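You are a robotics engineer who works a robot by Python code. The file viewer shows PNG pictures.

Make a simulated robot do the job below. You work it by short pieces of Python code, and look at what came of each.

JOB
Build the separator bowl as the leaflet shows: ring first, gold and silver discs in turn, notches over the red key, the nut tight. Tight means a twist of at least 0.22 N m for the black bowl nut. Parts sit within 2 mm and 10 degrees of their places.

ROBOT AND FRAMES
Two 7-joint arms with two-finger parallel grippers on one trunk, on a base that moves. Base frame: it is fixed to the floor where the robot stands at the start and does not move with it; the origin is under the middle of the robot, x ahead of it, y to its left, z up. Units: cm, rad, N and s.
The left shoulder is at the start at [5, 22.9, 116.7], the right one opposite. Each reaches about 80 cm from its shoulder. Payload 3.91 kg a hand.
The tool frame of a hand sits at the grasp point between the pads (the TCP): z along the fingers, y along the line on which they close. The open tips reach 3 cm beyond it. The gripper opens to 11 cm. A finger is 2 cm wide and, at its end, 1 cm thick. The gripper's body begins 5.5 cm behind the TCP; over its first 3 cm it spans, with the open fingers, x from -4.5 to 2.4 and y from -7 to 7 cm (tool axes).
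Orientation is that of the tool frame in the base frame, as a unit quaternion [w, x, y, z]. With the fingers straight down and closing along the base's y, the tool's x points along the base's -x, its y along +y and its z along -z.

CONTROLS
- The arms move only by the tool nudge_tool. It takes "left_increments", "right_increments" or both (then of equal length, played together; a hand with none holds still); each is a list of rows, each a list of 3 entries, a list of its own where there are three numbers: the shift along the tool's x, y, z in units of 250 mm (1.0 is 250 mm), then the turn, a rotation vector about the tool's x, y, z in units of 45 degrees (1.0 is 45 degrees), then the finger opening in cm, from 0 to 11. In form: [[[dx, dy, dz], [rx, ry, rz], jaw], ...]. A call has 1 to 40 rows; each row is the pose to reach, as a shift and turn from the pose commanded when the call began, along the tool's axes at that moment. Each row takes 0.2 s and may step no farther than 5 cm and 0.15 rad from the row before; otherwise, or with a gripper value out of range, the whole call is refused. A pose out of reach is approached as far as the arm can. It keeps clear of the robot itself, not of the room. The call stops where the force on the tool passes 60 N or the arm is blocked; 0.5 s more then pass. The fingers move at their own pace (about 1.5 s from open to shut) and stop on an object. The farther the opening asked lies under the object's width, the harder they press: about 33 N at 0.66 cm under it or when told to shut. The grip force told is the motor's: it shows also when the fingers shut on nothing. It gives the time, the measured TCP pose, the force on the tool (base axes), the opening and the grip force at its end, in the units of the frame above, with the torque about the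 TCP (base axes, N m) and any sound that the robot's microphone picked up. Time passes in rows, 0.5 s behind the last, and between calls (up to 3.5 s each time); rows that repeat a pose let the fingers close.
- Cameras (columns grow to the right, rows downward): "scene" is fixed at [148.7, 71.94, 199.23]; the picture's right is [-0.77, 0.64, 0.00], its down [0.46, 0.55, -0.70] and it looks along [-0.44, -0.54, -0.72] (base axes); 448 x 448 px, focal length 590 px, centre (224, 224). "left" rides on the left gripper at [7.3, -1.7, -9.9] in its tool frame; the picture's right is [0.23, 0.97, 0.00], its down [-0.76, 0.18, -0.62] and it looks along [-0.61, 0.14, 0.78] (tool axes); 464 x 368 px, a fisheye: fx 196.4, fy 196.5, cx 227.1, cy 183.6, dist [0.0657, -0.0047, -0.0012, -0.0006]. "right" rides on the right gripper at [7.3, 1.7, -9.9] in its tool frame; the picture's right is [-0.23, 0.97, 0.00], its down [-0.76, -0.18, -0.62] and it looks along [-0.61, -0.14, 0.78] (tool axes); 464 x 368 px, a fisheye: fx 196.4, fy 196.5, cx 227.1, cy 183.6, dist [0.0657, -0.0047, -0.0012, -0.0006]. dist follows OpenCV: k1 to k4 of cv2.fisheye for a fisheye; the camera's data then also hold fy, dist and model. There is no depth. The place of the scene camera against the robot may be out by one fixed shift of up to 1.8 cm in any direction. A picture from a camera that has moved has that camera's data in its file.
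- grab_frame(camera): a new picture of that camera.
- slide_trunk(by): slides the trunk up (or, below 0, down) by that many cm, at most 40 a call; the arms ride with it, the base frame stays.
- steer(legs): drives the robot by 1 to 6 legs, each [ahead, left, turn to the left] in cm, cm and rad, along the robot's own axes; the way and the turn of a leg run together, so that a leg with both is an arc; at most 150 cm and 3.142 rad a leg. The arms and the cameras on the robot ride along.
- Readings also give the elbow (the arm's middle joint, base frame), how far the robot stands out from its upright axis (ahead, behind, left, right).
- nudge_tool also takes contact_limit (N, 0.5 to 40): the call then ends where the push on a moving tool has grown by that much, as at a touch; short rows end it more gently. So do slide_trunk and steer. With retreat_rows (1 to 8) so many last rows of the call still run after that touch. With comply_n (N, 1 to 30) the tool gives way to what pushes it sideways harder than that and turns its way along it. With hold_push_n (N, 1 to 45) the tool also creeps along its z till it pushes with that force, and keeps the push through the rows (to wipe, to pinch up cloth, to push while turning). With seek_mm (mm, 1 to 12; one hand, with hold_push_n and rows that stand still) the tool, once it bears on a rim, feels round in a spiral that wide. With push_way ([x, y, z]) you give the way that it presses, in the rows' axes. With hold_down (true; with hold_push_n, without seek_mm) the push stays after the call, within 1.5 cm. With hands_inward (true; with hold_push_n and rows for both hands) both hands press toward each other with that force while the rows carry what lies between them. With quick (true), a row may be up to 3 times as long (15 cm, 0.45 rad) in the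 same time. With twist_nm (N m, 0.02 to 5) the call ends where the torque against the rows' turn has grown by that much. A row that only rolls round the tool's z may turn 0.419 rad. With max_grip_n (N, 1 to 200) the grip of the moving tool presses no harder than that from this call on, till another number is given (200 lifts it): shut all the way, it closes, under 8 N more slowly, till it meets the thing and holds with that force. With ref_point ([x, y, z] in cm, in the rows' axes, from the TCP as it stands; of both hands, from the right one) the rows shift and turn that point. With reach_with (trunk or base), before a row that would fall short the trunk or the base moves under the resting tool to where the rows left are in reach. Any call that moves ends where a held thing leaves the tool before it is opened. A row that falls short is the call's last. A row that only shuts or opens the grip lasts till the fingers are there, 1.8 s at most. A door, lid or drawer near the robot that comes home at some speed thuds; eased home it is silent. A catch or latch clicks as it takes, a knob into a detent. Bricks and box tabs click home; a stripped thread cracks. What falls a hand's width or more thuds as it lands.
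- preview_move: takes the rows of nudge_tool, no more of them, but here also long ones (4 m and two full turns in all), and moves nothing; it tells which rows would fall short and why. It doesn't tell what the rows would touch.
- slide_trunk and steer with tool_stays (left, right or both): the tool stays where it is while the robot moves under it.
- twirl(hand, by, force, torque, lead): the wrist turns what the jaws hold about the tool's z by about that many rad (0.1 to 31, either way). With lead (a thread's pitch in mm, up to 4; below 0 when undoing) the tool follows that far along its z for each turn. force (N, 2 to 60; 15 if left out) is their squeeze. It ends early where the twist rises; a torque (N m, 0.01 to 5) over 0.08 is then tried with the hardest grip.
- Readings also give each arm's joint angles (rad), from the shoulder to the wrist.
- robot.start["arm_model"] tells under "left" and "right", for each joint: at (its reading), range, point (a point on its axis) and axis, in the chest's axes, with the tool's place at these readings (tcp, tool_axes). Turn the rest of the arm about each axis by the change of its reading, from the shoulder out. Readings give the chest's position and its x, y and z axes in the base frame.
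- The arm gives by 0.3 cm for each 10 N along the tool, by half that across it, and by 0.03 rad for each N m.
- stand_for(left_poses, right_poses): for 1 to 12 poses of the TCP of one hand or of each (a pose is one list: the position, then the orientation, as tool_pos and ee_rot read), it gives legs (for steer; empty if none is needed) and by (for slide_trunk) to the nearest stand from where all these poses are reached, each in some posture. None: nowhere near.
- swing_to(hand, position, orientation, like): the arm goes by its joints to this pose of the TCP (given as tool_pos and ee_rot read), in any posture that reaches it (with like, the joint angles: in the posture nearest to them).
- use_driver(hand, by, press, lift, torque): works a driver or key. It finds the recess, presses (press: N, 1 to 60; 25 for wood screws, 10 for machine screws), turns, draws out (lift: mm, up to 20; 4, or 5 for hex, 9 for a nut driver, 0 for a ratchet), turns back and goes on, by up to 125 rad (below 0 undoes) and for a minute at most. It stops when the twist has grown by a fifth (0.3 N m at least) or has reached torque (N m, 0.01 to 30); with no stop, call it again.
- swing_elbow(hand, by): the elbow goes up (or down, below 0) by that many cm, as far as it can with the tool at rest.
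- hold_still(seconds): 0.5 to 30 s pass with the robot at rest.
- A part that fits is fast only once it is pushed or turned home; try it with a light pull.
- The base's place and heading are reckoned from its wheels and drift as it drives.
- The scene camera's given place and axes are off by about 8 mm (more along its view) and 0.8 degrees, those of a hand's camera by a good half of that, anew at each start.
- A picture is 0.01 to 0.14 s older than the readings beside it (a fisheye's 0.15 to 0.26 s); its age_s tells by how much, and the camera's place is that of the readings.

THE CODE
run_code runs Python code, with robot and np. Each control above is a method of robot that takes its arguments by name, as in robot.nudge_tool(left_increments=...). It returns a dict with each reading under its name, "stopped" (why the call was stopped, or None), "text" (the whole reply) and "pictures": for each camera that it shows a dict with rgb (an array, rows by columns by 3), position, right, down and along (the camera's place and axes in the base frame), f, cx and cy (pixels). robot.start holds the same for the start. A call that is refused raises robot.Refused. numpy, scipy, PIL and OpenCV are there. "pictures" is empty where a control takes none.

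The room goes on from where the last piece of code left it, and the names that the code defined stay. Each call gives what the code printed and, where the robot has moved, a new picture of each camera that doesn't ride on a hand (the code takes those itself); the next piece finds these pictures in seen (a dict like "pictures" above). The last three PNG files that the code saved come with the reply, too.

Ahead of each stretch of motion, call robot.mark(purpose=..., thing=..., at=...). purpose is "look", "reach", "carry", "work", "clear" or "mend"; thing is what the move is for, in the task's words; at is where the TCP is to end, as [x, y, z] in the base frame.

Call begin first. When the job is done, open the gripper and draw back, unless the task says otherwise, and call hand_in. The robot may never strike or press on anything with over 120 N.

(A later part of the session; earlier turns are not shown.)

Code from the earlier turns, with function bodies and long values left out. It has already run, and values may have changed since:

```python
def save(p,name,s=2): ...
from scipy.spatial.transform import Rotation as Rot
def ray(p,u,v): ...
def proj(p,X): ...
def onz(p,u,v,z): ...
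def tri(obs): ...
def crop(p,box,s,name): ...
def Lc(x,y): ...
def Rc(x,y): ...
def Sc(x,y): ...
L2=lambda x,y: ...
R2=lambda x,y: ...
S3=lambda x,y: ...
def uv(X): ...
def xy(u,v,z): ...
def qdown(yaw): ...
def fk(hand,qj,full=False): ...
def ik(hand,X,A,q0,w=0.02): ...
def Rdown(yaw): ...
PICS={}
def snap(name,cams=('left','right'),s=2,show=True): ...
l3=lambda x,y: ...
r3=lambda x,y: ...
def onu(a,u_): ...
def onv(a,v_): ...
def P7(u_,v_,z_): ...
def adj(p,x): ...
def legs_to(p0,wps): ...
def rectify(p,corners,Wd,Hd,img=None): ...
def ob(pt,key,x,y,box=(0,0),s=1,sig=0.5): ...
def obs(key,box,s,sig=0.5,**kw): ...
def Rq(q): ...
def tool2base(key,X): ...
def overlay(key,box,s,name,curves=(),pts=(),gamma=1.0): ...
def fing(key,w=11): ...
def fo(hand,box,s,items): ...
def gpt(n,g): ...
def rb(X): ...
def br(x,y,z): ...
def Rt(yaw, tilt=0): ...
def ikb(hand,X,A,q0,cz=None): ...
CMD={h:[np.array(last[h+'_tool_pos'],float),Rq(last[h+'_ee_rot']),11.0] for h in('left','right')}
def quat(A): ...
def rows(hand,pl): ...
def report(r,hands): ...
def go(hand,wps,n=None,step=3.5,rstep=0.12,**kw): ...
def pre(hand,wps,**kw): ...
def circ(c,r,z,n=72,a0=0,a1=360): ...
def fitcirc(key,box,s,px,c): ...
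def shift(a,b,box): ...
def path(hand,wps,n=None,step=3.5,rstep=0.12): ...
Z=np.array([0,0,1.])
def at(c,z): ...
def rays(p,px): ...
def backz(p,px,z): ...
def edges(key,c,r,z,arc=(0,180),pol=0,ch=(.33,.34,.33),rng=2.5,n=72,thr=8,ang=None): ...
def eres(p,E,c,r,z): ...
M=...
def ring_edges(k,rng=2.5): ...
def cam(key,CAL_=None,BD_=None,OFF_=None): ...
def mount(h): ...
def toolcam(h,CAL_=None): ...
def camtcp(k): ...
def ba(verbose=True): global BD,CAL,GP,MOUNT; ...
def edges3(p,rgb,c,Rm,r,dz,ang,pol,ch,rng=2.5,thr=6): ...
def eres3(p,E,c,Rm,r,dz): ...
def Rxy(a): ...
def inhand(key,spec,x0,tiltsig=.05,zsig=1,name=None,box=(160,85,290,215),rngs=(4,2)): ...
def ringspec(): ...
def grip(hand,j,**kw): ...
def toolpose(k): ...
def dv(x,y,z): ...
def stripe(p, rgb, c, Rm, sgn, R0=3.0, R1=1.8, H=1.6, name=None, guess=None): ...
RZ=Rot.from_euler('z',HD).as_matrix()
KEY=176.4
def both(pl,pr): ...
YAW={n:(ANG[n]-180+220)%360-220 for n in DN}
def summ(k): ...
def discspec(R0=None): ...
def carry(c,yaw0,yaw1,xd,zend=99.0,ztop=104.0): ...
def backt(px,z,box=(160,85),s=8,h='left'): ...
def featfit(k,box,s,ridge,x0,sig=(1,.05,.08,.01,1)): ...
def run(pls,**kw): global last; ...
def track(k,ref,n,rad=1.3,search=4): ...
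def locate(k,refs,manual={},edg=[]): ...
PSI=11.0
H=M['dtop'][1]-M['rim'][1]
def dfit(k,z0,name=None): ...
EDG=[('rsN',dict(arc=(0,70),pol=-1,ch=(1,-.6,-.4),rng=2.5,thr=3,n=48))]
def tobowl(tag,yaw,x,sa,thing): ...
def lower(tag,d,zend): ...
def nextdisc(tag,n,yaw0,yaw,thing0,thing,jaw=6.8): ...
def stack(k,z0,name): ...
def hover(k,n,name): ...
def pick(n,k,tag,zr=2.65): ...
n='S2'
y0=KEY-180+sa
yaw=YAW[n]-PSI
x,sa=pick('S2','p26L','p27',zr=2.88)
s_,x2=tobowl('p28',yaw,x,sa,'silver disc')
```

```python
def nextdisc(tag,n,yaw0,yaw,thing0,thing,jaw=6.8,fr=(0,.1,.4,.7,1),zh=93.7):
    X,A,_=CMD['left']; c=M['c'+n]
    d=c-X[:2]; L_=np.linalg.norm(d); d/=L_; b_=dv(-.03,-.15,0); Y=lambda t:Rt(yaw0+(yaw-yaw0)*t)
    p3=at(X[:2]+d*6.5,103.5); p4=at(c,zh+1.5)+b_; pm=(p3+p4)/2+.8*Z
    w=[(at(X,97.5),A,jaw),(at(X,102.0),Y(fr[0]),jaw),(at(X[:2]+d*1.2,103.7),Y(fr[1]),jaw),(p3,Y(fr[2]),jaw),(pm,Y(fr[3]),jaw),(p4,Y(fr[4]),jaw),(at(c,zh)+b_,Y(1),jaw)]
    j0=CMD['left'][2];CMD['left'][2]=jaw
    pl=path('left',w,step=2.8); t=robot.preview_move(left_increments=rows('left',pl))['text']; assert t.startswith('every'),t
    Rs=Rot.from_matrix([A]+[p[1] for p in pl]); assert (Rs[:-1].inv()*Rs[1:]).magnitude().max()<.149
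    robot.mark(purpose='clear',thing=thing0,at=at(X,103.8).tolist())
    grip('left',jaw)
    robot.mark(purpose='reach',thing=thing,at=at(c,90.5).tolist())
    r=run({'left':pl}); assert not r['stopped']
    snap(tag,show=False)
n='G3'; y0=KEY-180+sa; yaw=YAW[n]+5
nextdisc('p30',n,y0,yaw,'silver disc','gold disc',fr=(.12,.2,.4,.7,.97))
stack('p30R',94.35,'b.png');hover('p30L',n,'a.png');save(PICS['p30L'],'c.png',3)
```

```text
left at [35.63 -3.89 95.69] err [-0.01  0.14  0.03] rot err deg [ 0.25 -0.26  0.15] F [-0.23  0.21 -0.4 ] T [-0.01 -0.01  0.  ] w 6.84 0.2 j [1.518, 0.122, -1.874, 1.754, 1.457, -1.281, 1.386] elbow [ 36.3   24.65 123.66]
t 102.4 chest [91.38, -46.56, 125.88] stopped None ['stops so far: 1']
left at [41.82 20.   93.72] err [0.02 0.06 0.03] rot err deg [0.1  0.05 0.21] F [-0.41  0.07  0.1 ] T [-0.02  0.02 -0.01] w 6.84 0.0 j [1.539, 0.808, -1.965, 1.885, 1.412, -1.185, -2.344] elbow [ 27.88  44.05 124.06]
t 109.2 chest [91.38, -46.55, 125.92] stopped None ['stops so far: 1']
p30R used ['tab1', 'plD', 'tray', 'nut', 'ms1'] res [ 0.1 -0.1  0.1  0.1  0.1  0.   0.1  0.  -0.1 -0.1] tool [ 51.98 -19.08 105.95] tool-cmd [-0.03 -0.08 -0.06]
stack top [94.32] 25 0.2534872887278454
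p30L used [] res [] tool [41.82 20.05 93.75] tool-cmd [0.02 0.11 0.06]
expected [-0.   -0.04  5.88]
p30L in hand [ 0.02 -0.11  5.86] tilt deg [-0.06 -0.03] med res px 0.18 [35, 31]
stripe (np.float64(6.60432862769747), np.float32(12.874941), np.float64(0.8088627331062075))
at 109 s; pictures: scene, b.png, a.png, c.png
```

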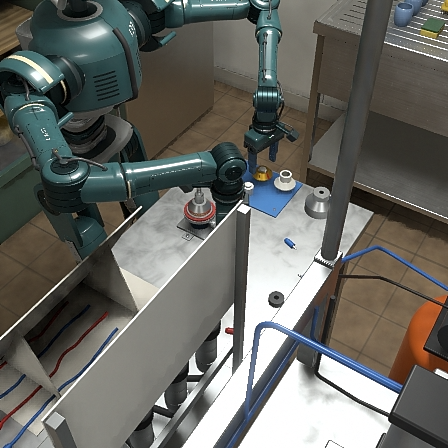

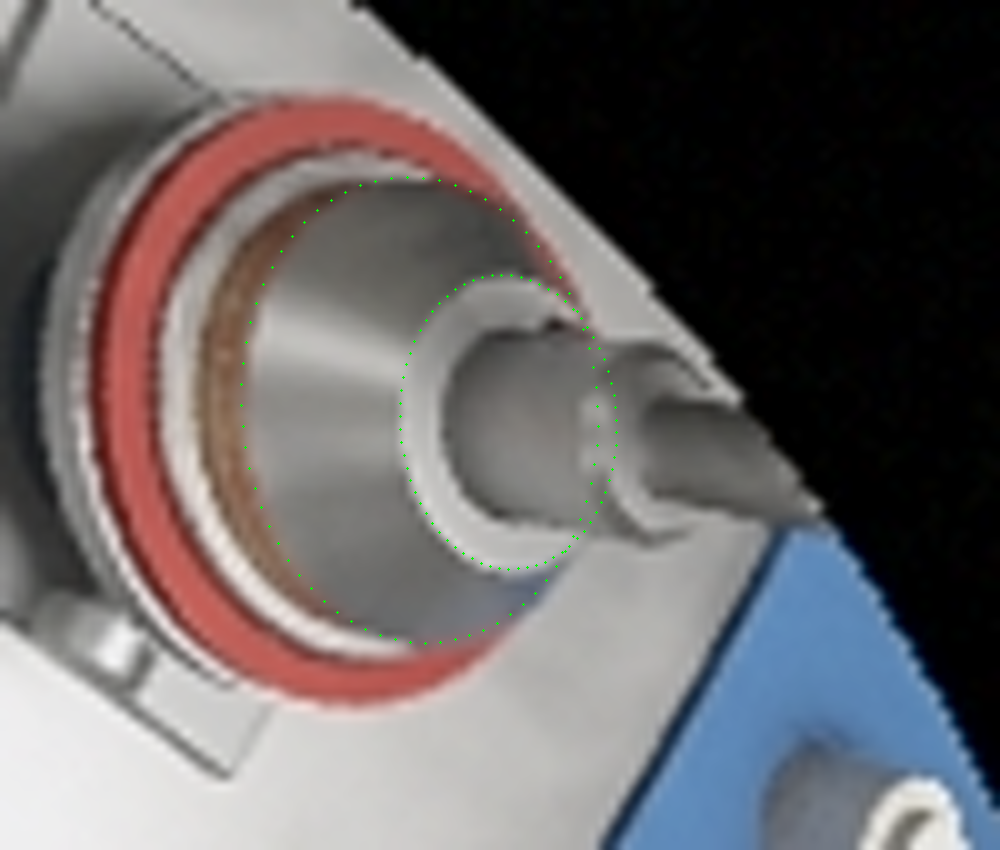

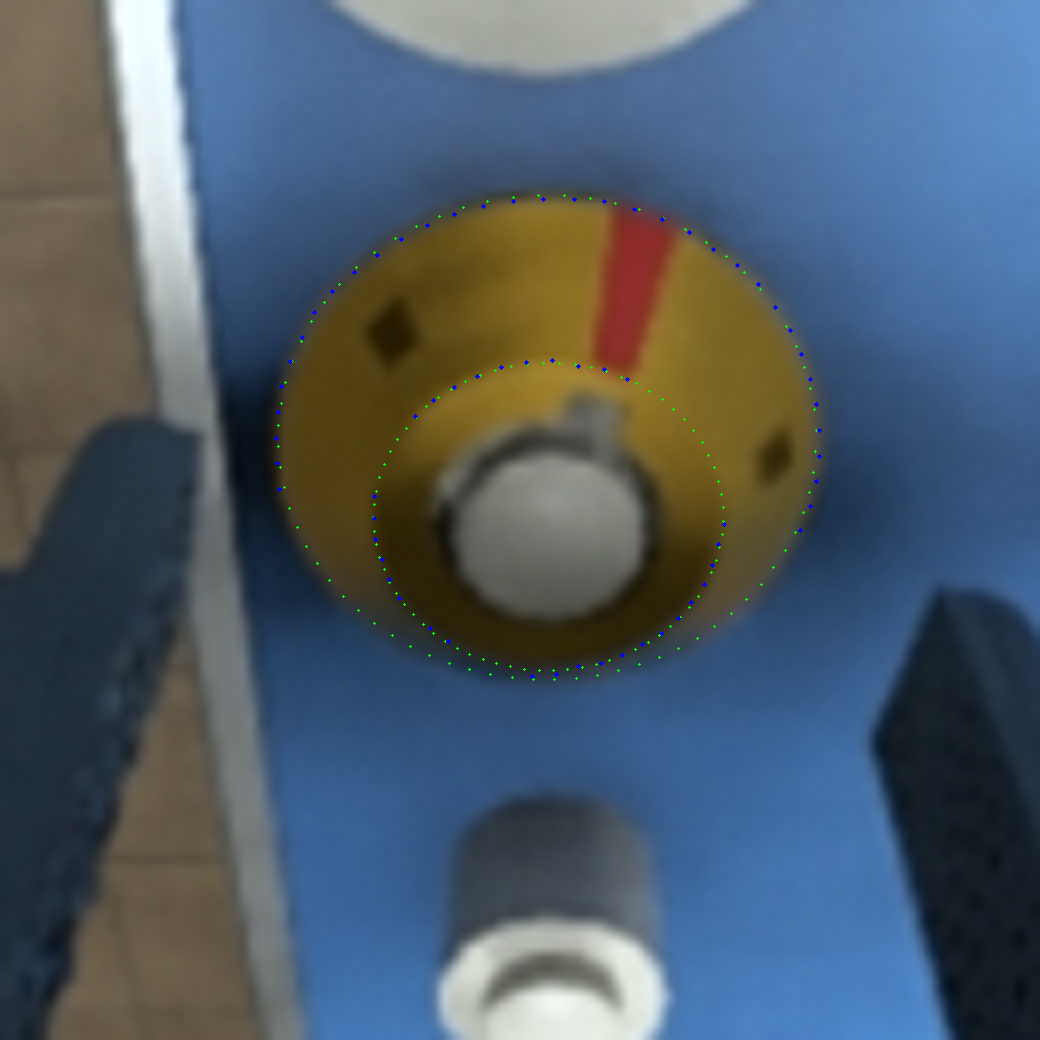

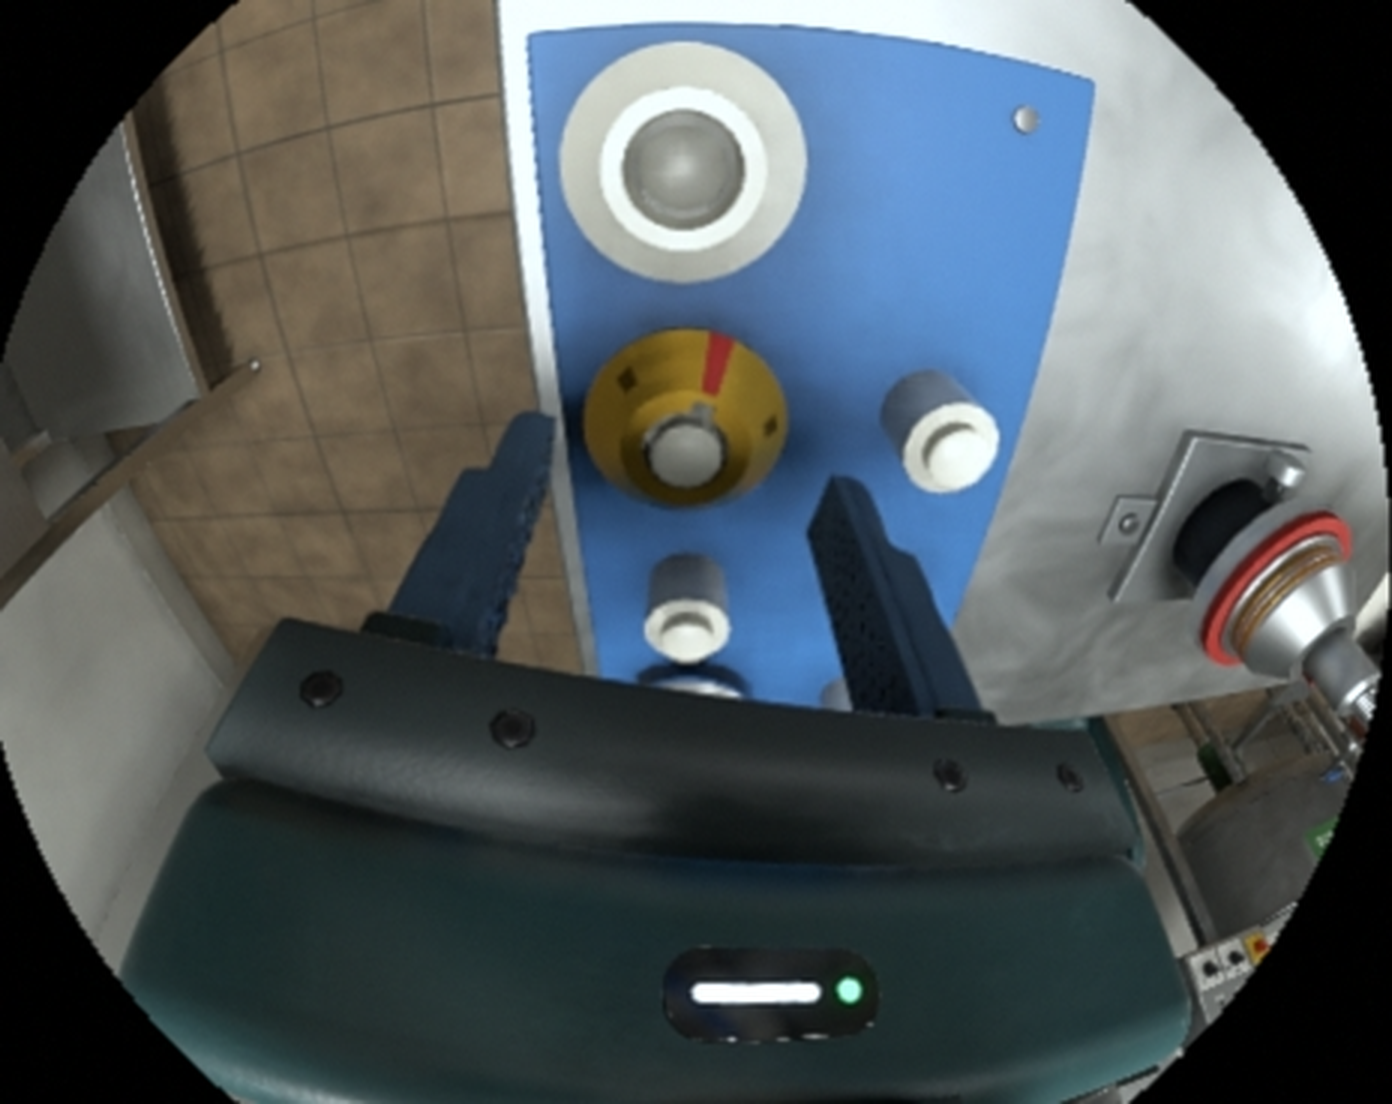

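```python
x,sa=pick('G3','p30L','p31',zr=2.7)
assert abs(x[0])<.35 and 2<x[2]<2.82
s_,x2=tobowl('p32',yaw,x,sa,'gold disc')
```

```text
left at [41.82 20.21 90.34] err [ 0.    0.22 -0.23] rot err deg [0.06 0.15 0.37] F [-0.35 -0.28 -0.3 ] T [-0.03  0.    0.  ] w 6.84 0.1 j [1.468, 0.785, -1.983, 1.831, 1.358, -1.127, -2.342] elbow [ 28.06  43.38 122.81]
t 111.2 chest [91.38, -46.55, 125.92] stopped None ['stops so far: 1']
left at [41.82 20.21 90.33] err [ 0.    0.22 -0.24] rot err deg [0.06 0.15 0.37] F [-0.26 -0.1   0.  ] T [ 0.01  0.03 -0.  ] w 5.86 17.2 j [1.468, 0.785, -1.983, 1.831, 1.358, -1.127, -2.342] elbow [ 28.06  43.38 122.81]
t 112.0 chest [91.38, -46.56, 125.92] stopped None ['stops so far: 1']
p31L in hand [ 0.11 -0.03  2.46] tilt deg [0.03 0.  ] med res px 0.15 [20, 33]
stripe (np.float64(6.36943829920213), np.float32(13.206548), np.float64(0.8428121306185224))
left at [35.86 -4.07 98.67] err [ 0.15 -0.02 -0.23] rot err deg [-0.  -0.  -0.1] F [-0.26 -0.1  -0.5 ] T [ 0.01 -0.01 -0.  ] w 5.86 17.3 j [1.524, 0.148, -1.773, 1.777, 1.48, -1.379, 1.689] elbow [ 36.24  25.15 123.92]
t 120.1 chest [91.53, -46.58, 125.44] stopped None ['stops so far: 1']
p32L used ['plC', 'plA', 'tray'] res [-0.2 -0.2  0.1 -0.1  0.3 -0. ] tool [35.98 -3.99 98.63] tool-cmd [ 0.27  0.06 -0.27]
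p32L in hand [ 0.11 -0.03  2.43] tilt deg [-0.02 -0.06] med res px 0.17 [16, 35]
stripe (np.float64(6.283039450667076), np.float32(13.423891), np.float64(0.8424773302807359))
spindle in tool [0.26 0.01 0.7 ] hole [ 0.11 -0.03] [ 0.11 -0.03] key 6.289724029778482 notch 6.36943829920213 6.283039450667076 sp px [578.67 841.35]
at 120 s; pictures: scene, b.png, a.png
```

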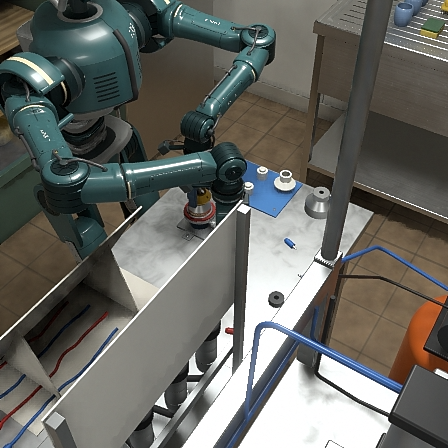

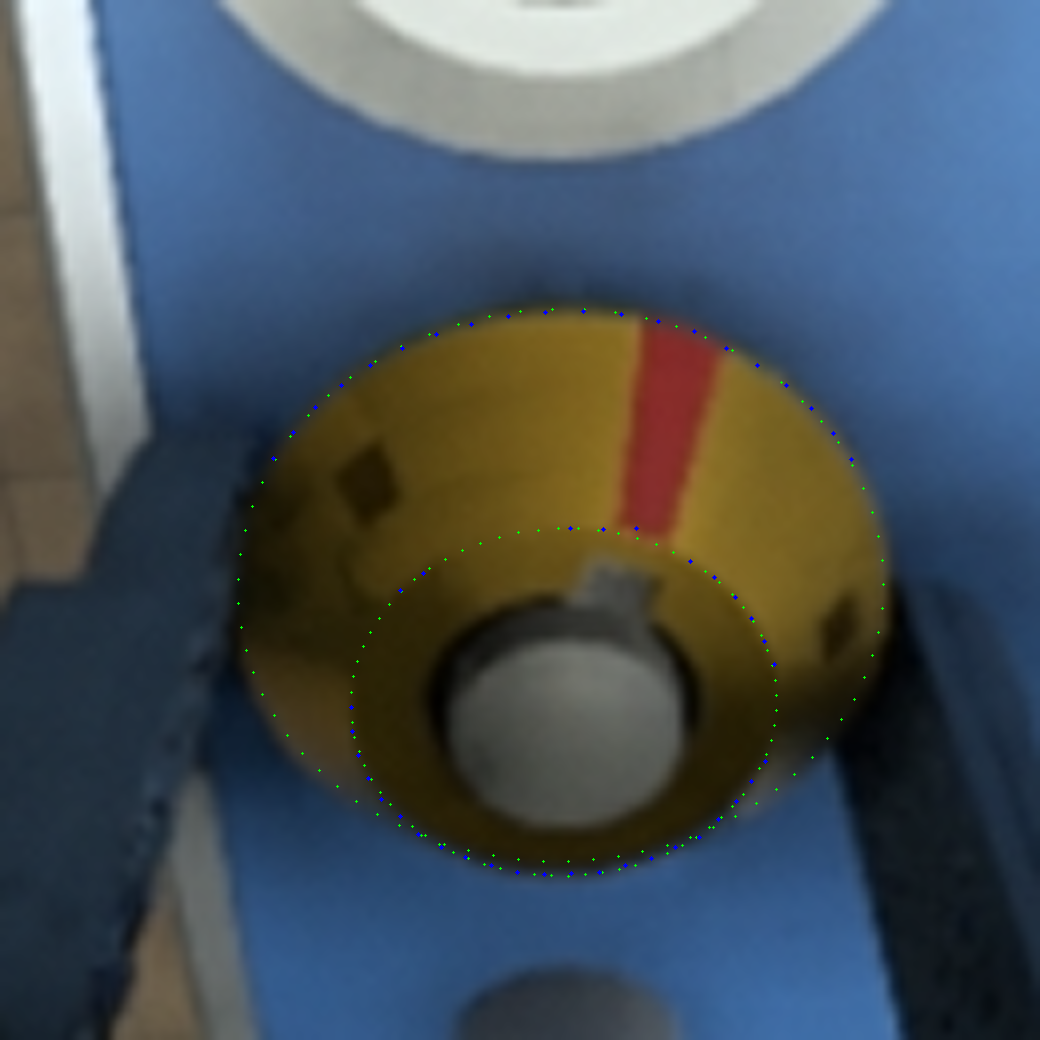

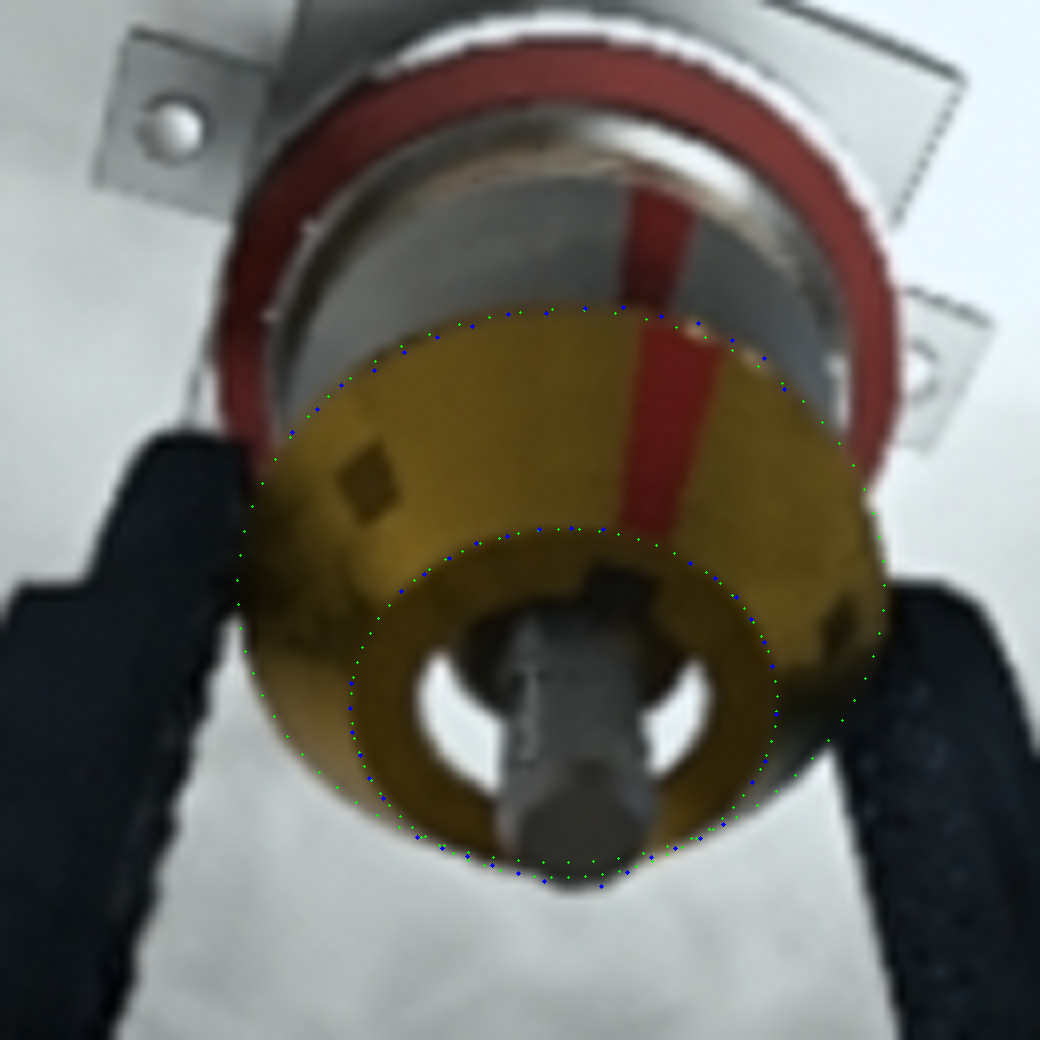

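```python
r=lower('p33',[.11,.03],95.9)
```

```text
left at [35.64 -3.96 95.96] err [0.04 0.06 0.06] rot err deg [-0.03 -0.16 -0.1 ] F [ 2.6  -1.28  4.6 ] T [-0.03 -0.03  0.03] w 5.86 17.6 j [1.478, 0.141, -1.824, 1.761, 1.424, -1.326, 1.695] elbow [ 36.15  25.18 122.14]
t 122.3 chest [91.41, -46.53, 125.87] stopped None ['stops so far: 1']
at 122 s; pictures: scene, a.png
```

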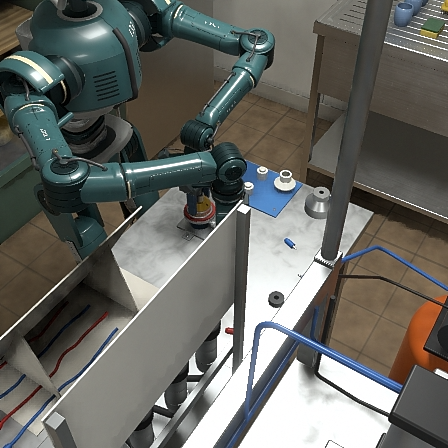

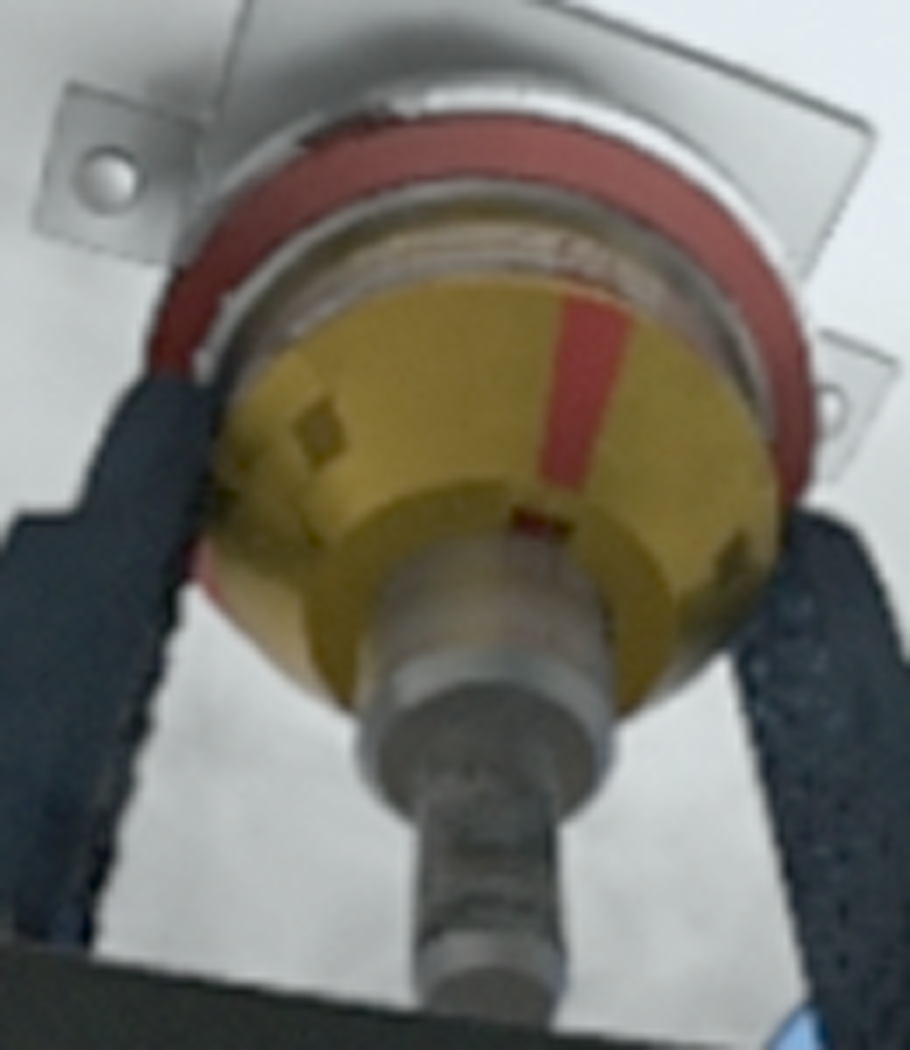

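```python
k='p33L'
acc=np.mean([robot.grab_frame(camera='left')['pictures']['left']['rgb'] for i in range(8)],0); PICS[k]['rgb']=acc.round().astype(np.uint8)
Xt,At=locate(k,{'p32L':['plA','tray']},manual={'tab1':np.array([108,180])/7-.5+[160,85]},edg=EDG)
def keybox(z,w=.165,r0=1.13,r1=1.39):
    e=RZ@[np.cos(np.radians(KEY)),np.sin(np.radians(KEY)),0]; f=np.cross(Z,e); t=np.linspace(0,1,6)[:,None]
    C_=[at(M['bc'],z)+e*a+f*b_ for a,b_ in((r0,-w),(r1,-w),(r1,w),(r0,w),(r0,-w))]
    return np.vstack([a*(1-t)+b_*t for a,b_ in zip(C_,C_[1:])])
overlay(k,(215,135,260,180),22,'a.png',[keybox(94.93)],gamma=.5)
R0,R1=M['rim'][0],M['dtop'][0]
xx=inhand(k,[(R0,0,np.r_[-70:50:6],-1,(1,0,-1)),(R1,-H,np.r_[-130:110:8],0,(.4,.3,.3))],np.r_[x[:3],0,.04],tiltsig=.1,zsig=.05,rngs=(3,1.5))
print(stripe(toolcam('left'),PICS[k]['rgb'],xx[:3],Rxy(xx[3:]),-1,R0,R1,H,guess=0))
```

```text
p33L used ['plA', 'tray', 'tab1'] res [ 0.  -0.  -0.  -0.1 -0.1  0. ] tool [35.67 -3.89 95.94] tool-cmd [0.07 0.14 0.05]
p33L in hand [ 0.14 -0.04  2.4 ] tilt deg [-0.54  4.01] med res px 0.18 [20, 18]
(np.float64(6.373751141567652), np.float32(13.334803), np.float64(0.8790470844688706))
at 122 s; pictures: a.png
```

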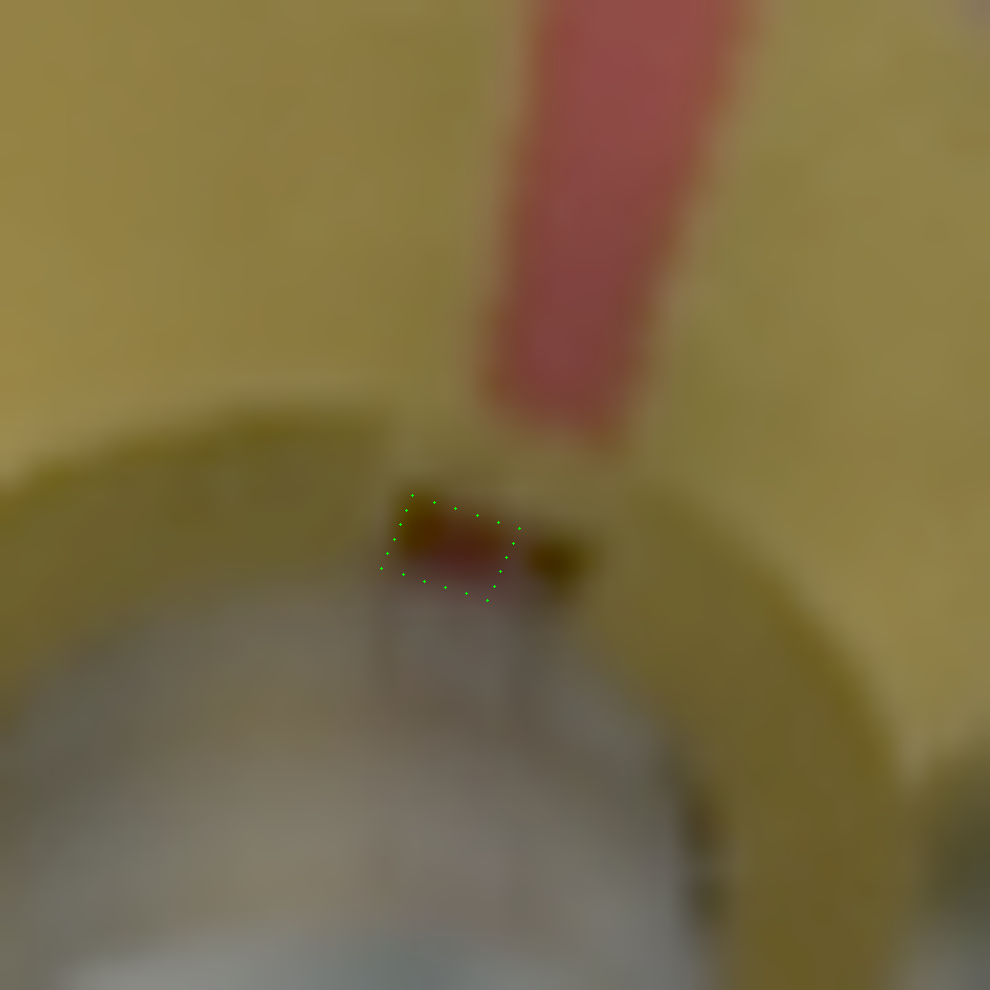

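```python
X,A,_=CMD['left']
robot.mark(purpose='clear',thing='gold disc',at=at(X,103.8).tolist())
grip('left',6.8)
snap('p34',show=False);k='p34L'
locate(k,{'p33L':['plA','tray','tab1']},edg=EDG)
overlay(k,(180,105,280,205),10,'a.png',[keybox(94.93),circ(M['bc'],1.768,94.58),circ(M['bc'],2.95,94.58-H)],gamma=.55)
stack('p34R',94.58,'b.png')
```

```text
left at [35.63 -3.96 95.95] err [0.04 0.07 0.05] rot err deg [-0.03 -0.16 -0.1 ] F [ 0.48  0.33 -0.1 ] T [-0.01 -0.01 -0.03] w 6.78 0.1 j [1.478, 0.141, -1.824, 1.761, 1.424, -1.328, 1.696] elbow [ 36.15  25.18 122.14]
t 123.3 chest [91.4, -46.53, 125.86] stopped None ['stops so far: 1']
p34L used ['plA', 'tray', 'tab1'] res [-0.2 -0.   0.   0.2 -0.  -0.1] tool [35.68 -3.89 95.9 ] tool-cmd [0.08 0.14 0.  ]
p34R used ['plD', 'tray', 'nut', 'ms1'] res [ 0.1  0.1  0.1 -0.2  0.   0.  -0.  -0.1] tool [ 51.99 -19.1  105.93] tool-cmd [-0.02 -0.1  -0.07]
stack top [94.65] 17 0.6382584176502384
at 123 s; pictures: scene, a.png, b.png
```

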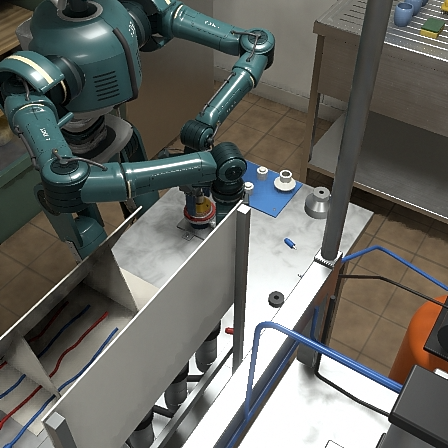

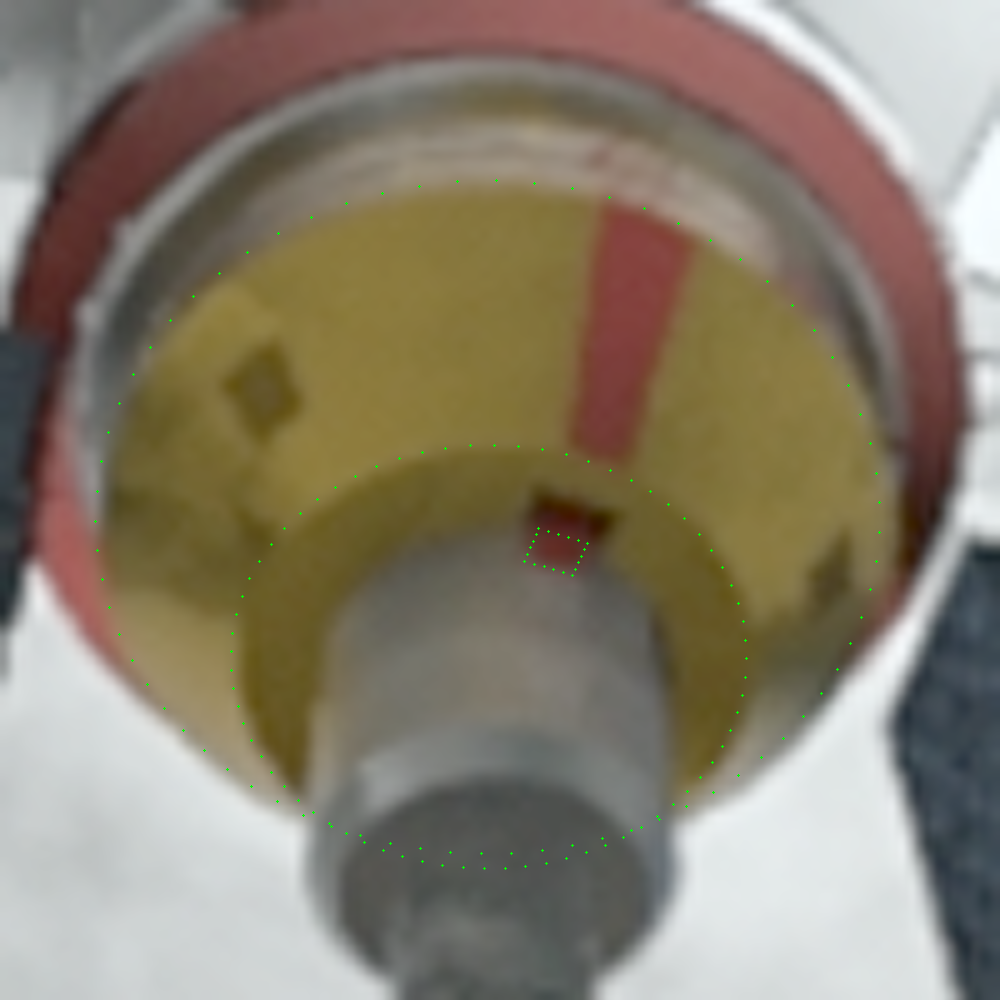

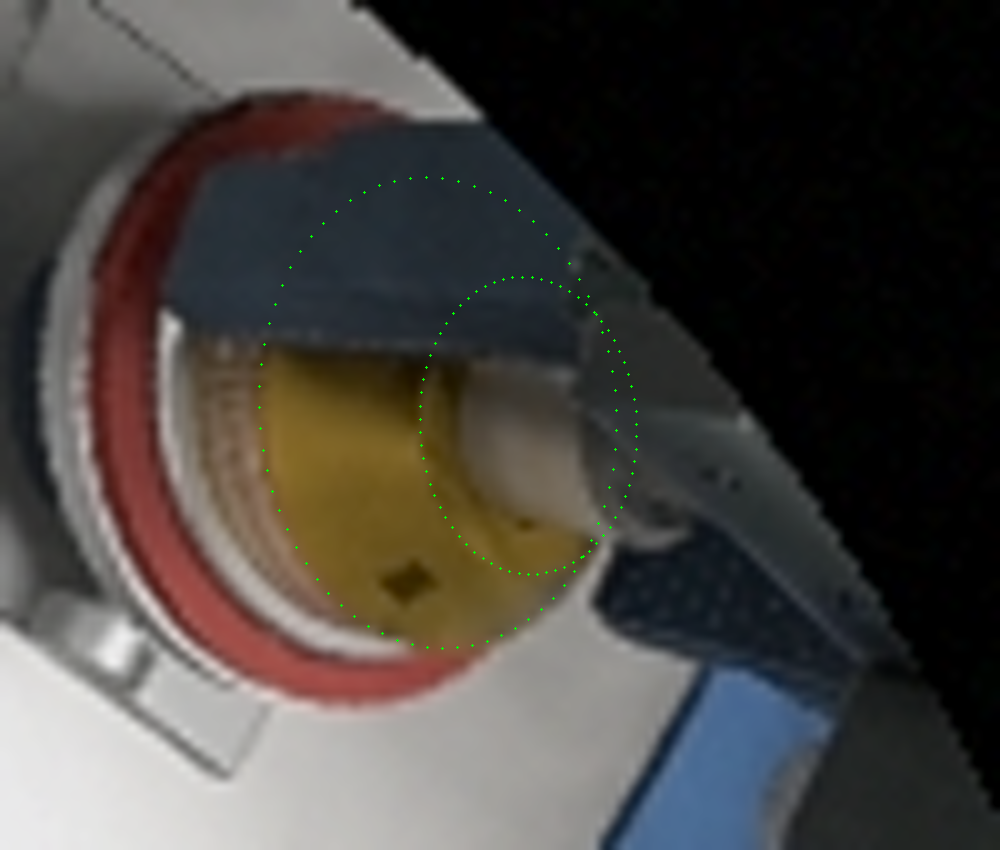

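```python
def nextdisc(tag,n,yaw0,yaw,thing0,thing,jaw=6.8,fr=(0,.1,.4,.7,1),zh=93.7,jaw1=None,zup=97.5):
    X,A,j0=CMD['left']; c=M['c'+n]; j1=jaw1 or jaw
    d=c-X[:2]; L_=np.linalg.norm(d); d/=L_; b_=dv(-.03,-.18,0); Y=lambda t:Rt(yaw0+(yaw-yaw0)*t)
    p3=at(X[:2]+d*6.5,103.5); p4=at(c,zh+1.5)+b_; pm=(p3+p4)/2+.8*Z
    w=[(at(X,zup),A,jaw),(at(X,102.0),Y(fr[0]),jaw),(at(X[:2]+d*1.2,103.7),Y(fr[1]),jaw),(p3,Y(fr[2]),jaw),(pm,Y(fr[3]),j1),(p4,Y(fr[4]),j1),(at(c,zh)+b_,Y(1),j1)]
    CMD['left'][2]=jaw
    pl=path('left',w,step=2.8);CMD['left'][2]=j0; t=robot.preview_move(left_increments=rows('left',pl))['text']; assert t.startswith('every'),t
    Rs=Rot.from_matrix([A]+[p[1] for p in pl]); assert (Rs[:-1].inv()*Rs[1:]).magnitude().max()<.149
    if j0!=jaw:
        robot.mark(purpose='clear',thing=thing0,at=at(X,103.8).tolist()); grip('left',jaw)
    robot.mark(purpose='reach',thing=thing,at=at(c,zh-3).tolist())
    r=run({'left':pl}); assert not r['stopped']
    snap(tag,show=False)
n='S1'; y0=KEY-180+sa; yaw=YAW[n]-PSI
nextdisc('p35',n,y0,yaw,'gold disc','silver disc')
stack('p35R',94.6,'b.png');hover('p35L',n,'a.png');save(PICS['p35L'],'c.png',3)
```

```text
left at [27.44 20.97 93.61] err [ 0.14  0.08 -0.09] rot err deg [0.23 0.02 0.04] F [-0.14 -1.03  0.6 ] T [-0.03  0.01  0.02] w 6.78 0.0 j [1.501, 1.03, -2.073, 2.395, 1.114, -1.229, 0.499] elbow [ 22.44  48.43 123.76]
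t 127.4 chest [91.35, -46.7, 125.84] stopped None ['stops so far: 1']
p35R used ['tab1', 'plD', 'tray', 'nut', 'ms1'] res [ 0.1 -0.   0.2  0.1  0.1 -0.1 -0.   0.  -0.2 -0.1] tool [ 52.   -19.11 105.92] tool-cmd [-0.01 -0.12 -0.08]
stack top [94.63] 25 0.2189396846187255
p35L used [] res [] tool [27.44 20.92 93.65] tool-cmd [ 0.15  0.03 -0.04]
expected [ 0.18 -0.03  5.78]
p35L in hand [ 0.32 -0.06  5.88] tilt deg [0.04 0.07] med res px 0.1 [32, 33]
stripe (np.float64(-11.268481965896626), np.float32(11.557046), np.float64(0.828165535478269))
at 127 s; pictures: scene, b.png, a.png, c.png
```

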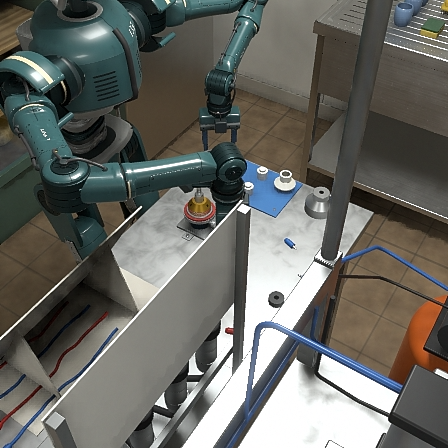

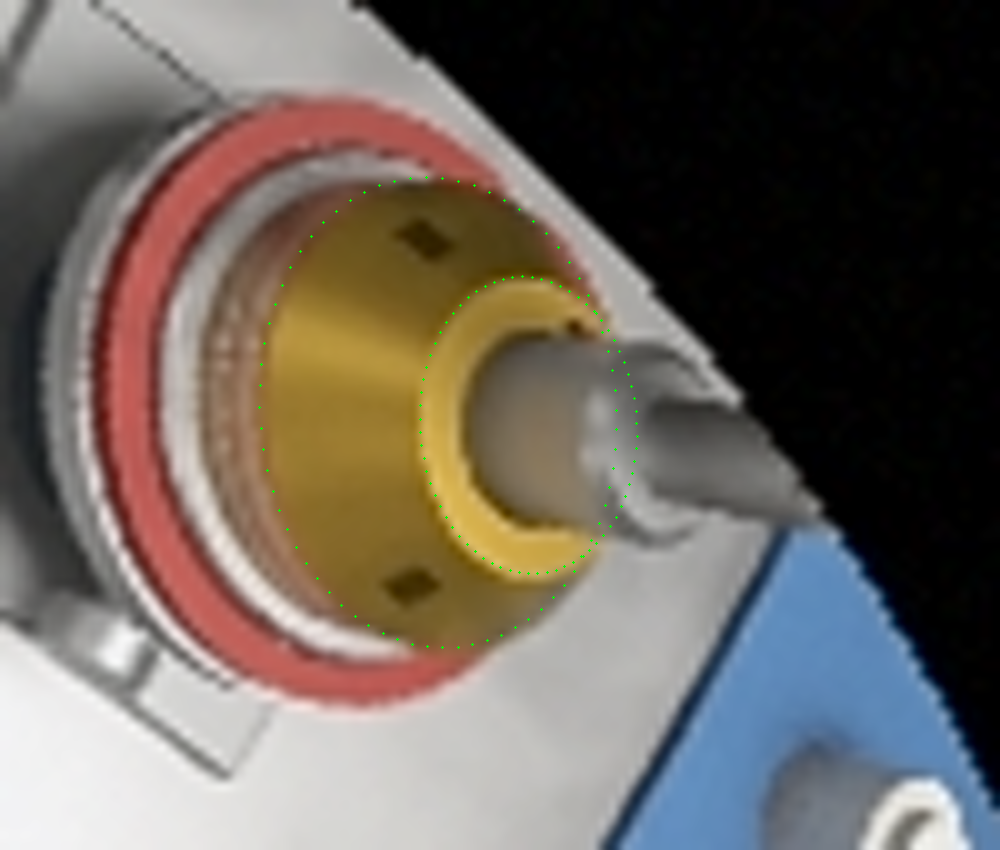

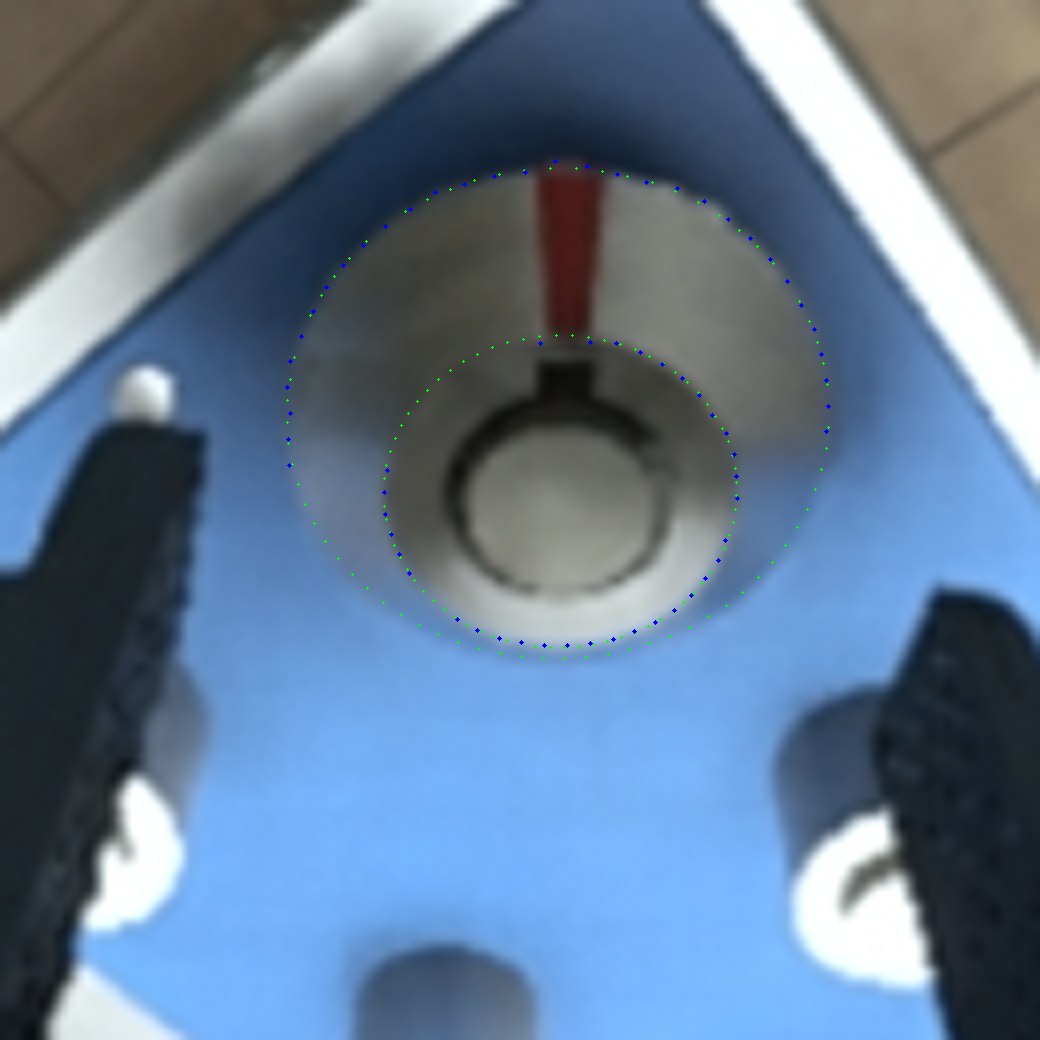

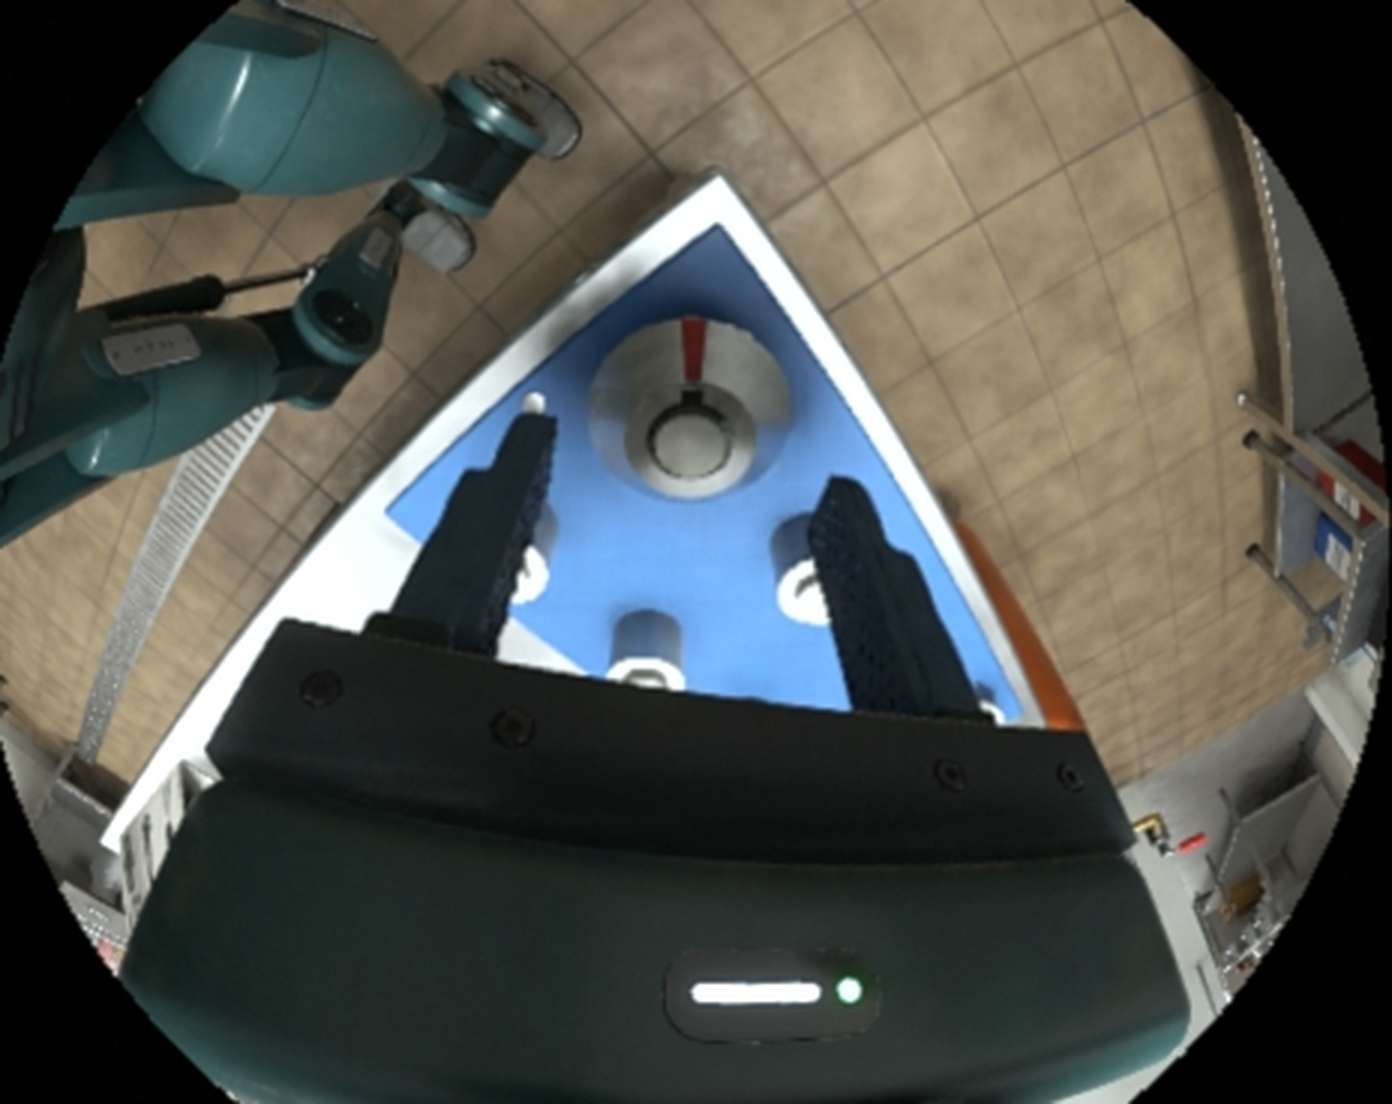

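```python
x,sa=pick('S1','p35L','p36',zr=2.92)
assert abs(x[0])<.4 and 2<x[2]<2.8
BIAS=dv(-.10,-.10,0)
s_,x2=tobowl('p37',yaw,x,sa,'silver disc')
```

```text
left at [27.07 20.96 90.87] err [-0.11 -0.05  0.07] rot err deg [0.11 0.01 0.04] F [ 0.17  0.14 -0.6 ] T [-0.01  0.    0.03] w 6.78 0.1 j [1.424, 1.009, -2.103, 2.351, 1.021, -1.185, 0.518] elbow [ 22.82  47.84 122.1 ]
t 129.2 chest [91.36, -46.7, 125.84] stopped None ['stops so far: 1']
left at [27.07 20.96 90.86] err [-0.11 -0.05  0.06] rot err deg [ 0.13 -0.1   0.04] F [ 0.1  -0.26  0.5 ] T [ 0.01  0.01 -0.01] w 5.85 18.6 j [1.424, 1.009, -2.103, 2.351, 1.021, -1.185, 0.518] elbow [ 22.82  47.84 122.1 ]
t 129.9 chest [91.36, -46.7, 125.84] stopped None ['stops so far: 1']
p36L in hand [ 0.02 -0.04  2.82] tilt deg [-0.04  0.02] med res px 0.17 [19, 37]
stripe (np.float64(-11.440352911746004), np.float32(11.902604), np.float64(0.8785321947058155))
Traceback (most recent call last):
  File "code60", line 3, in <module>
    assert abs(x[0])<.4 and 2<x[2]<2.8
           ^^^^^^^^^^^^^^^^^^^^^^^^^^^
AssertionError
at 130 s; pictures: scene, b.png
```

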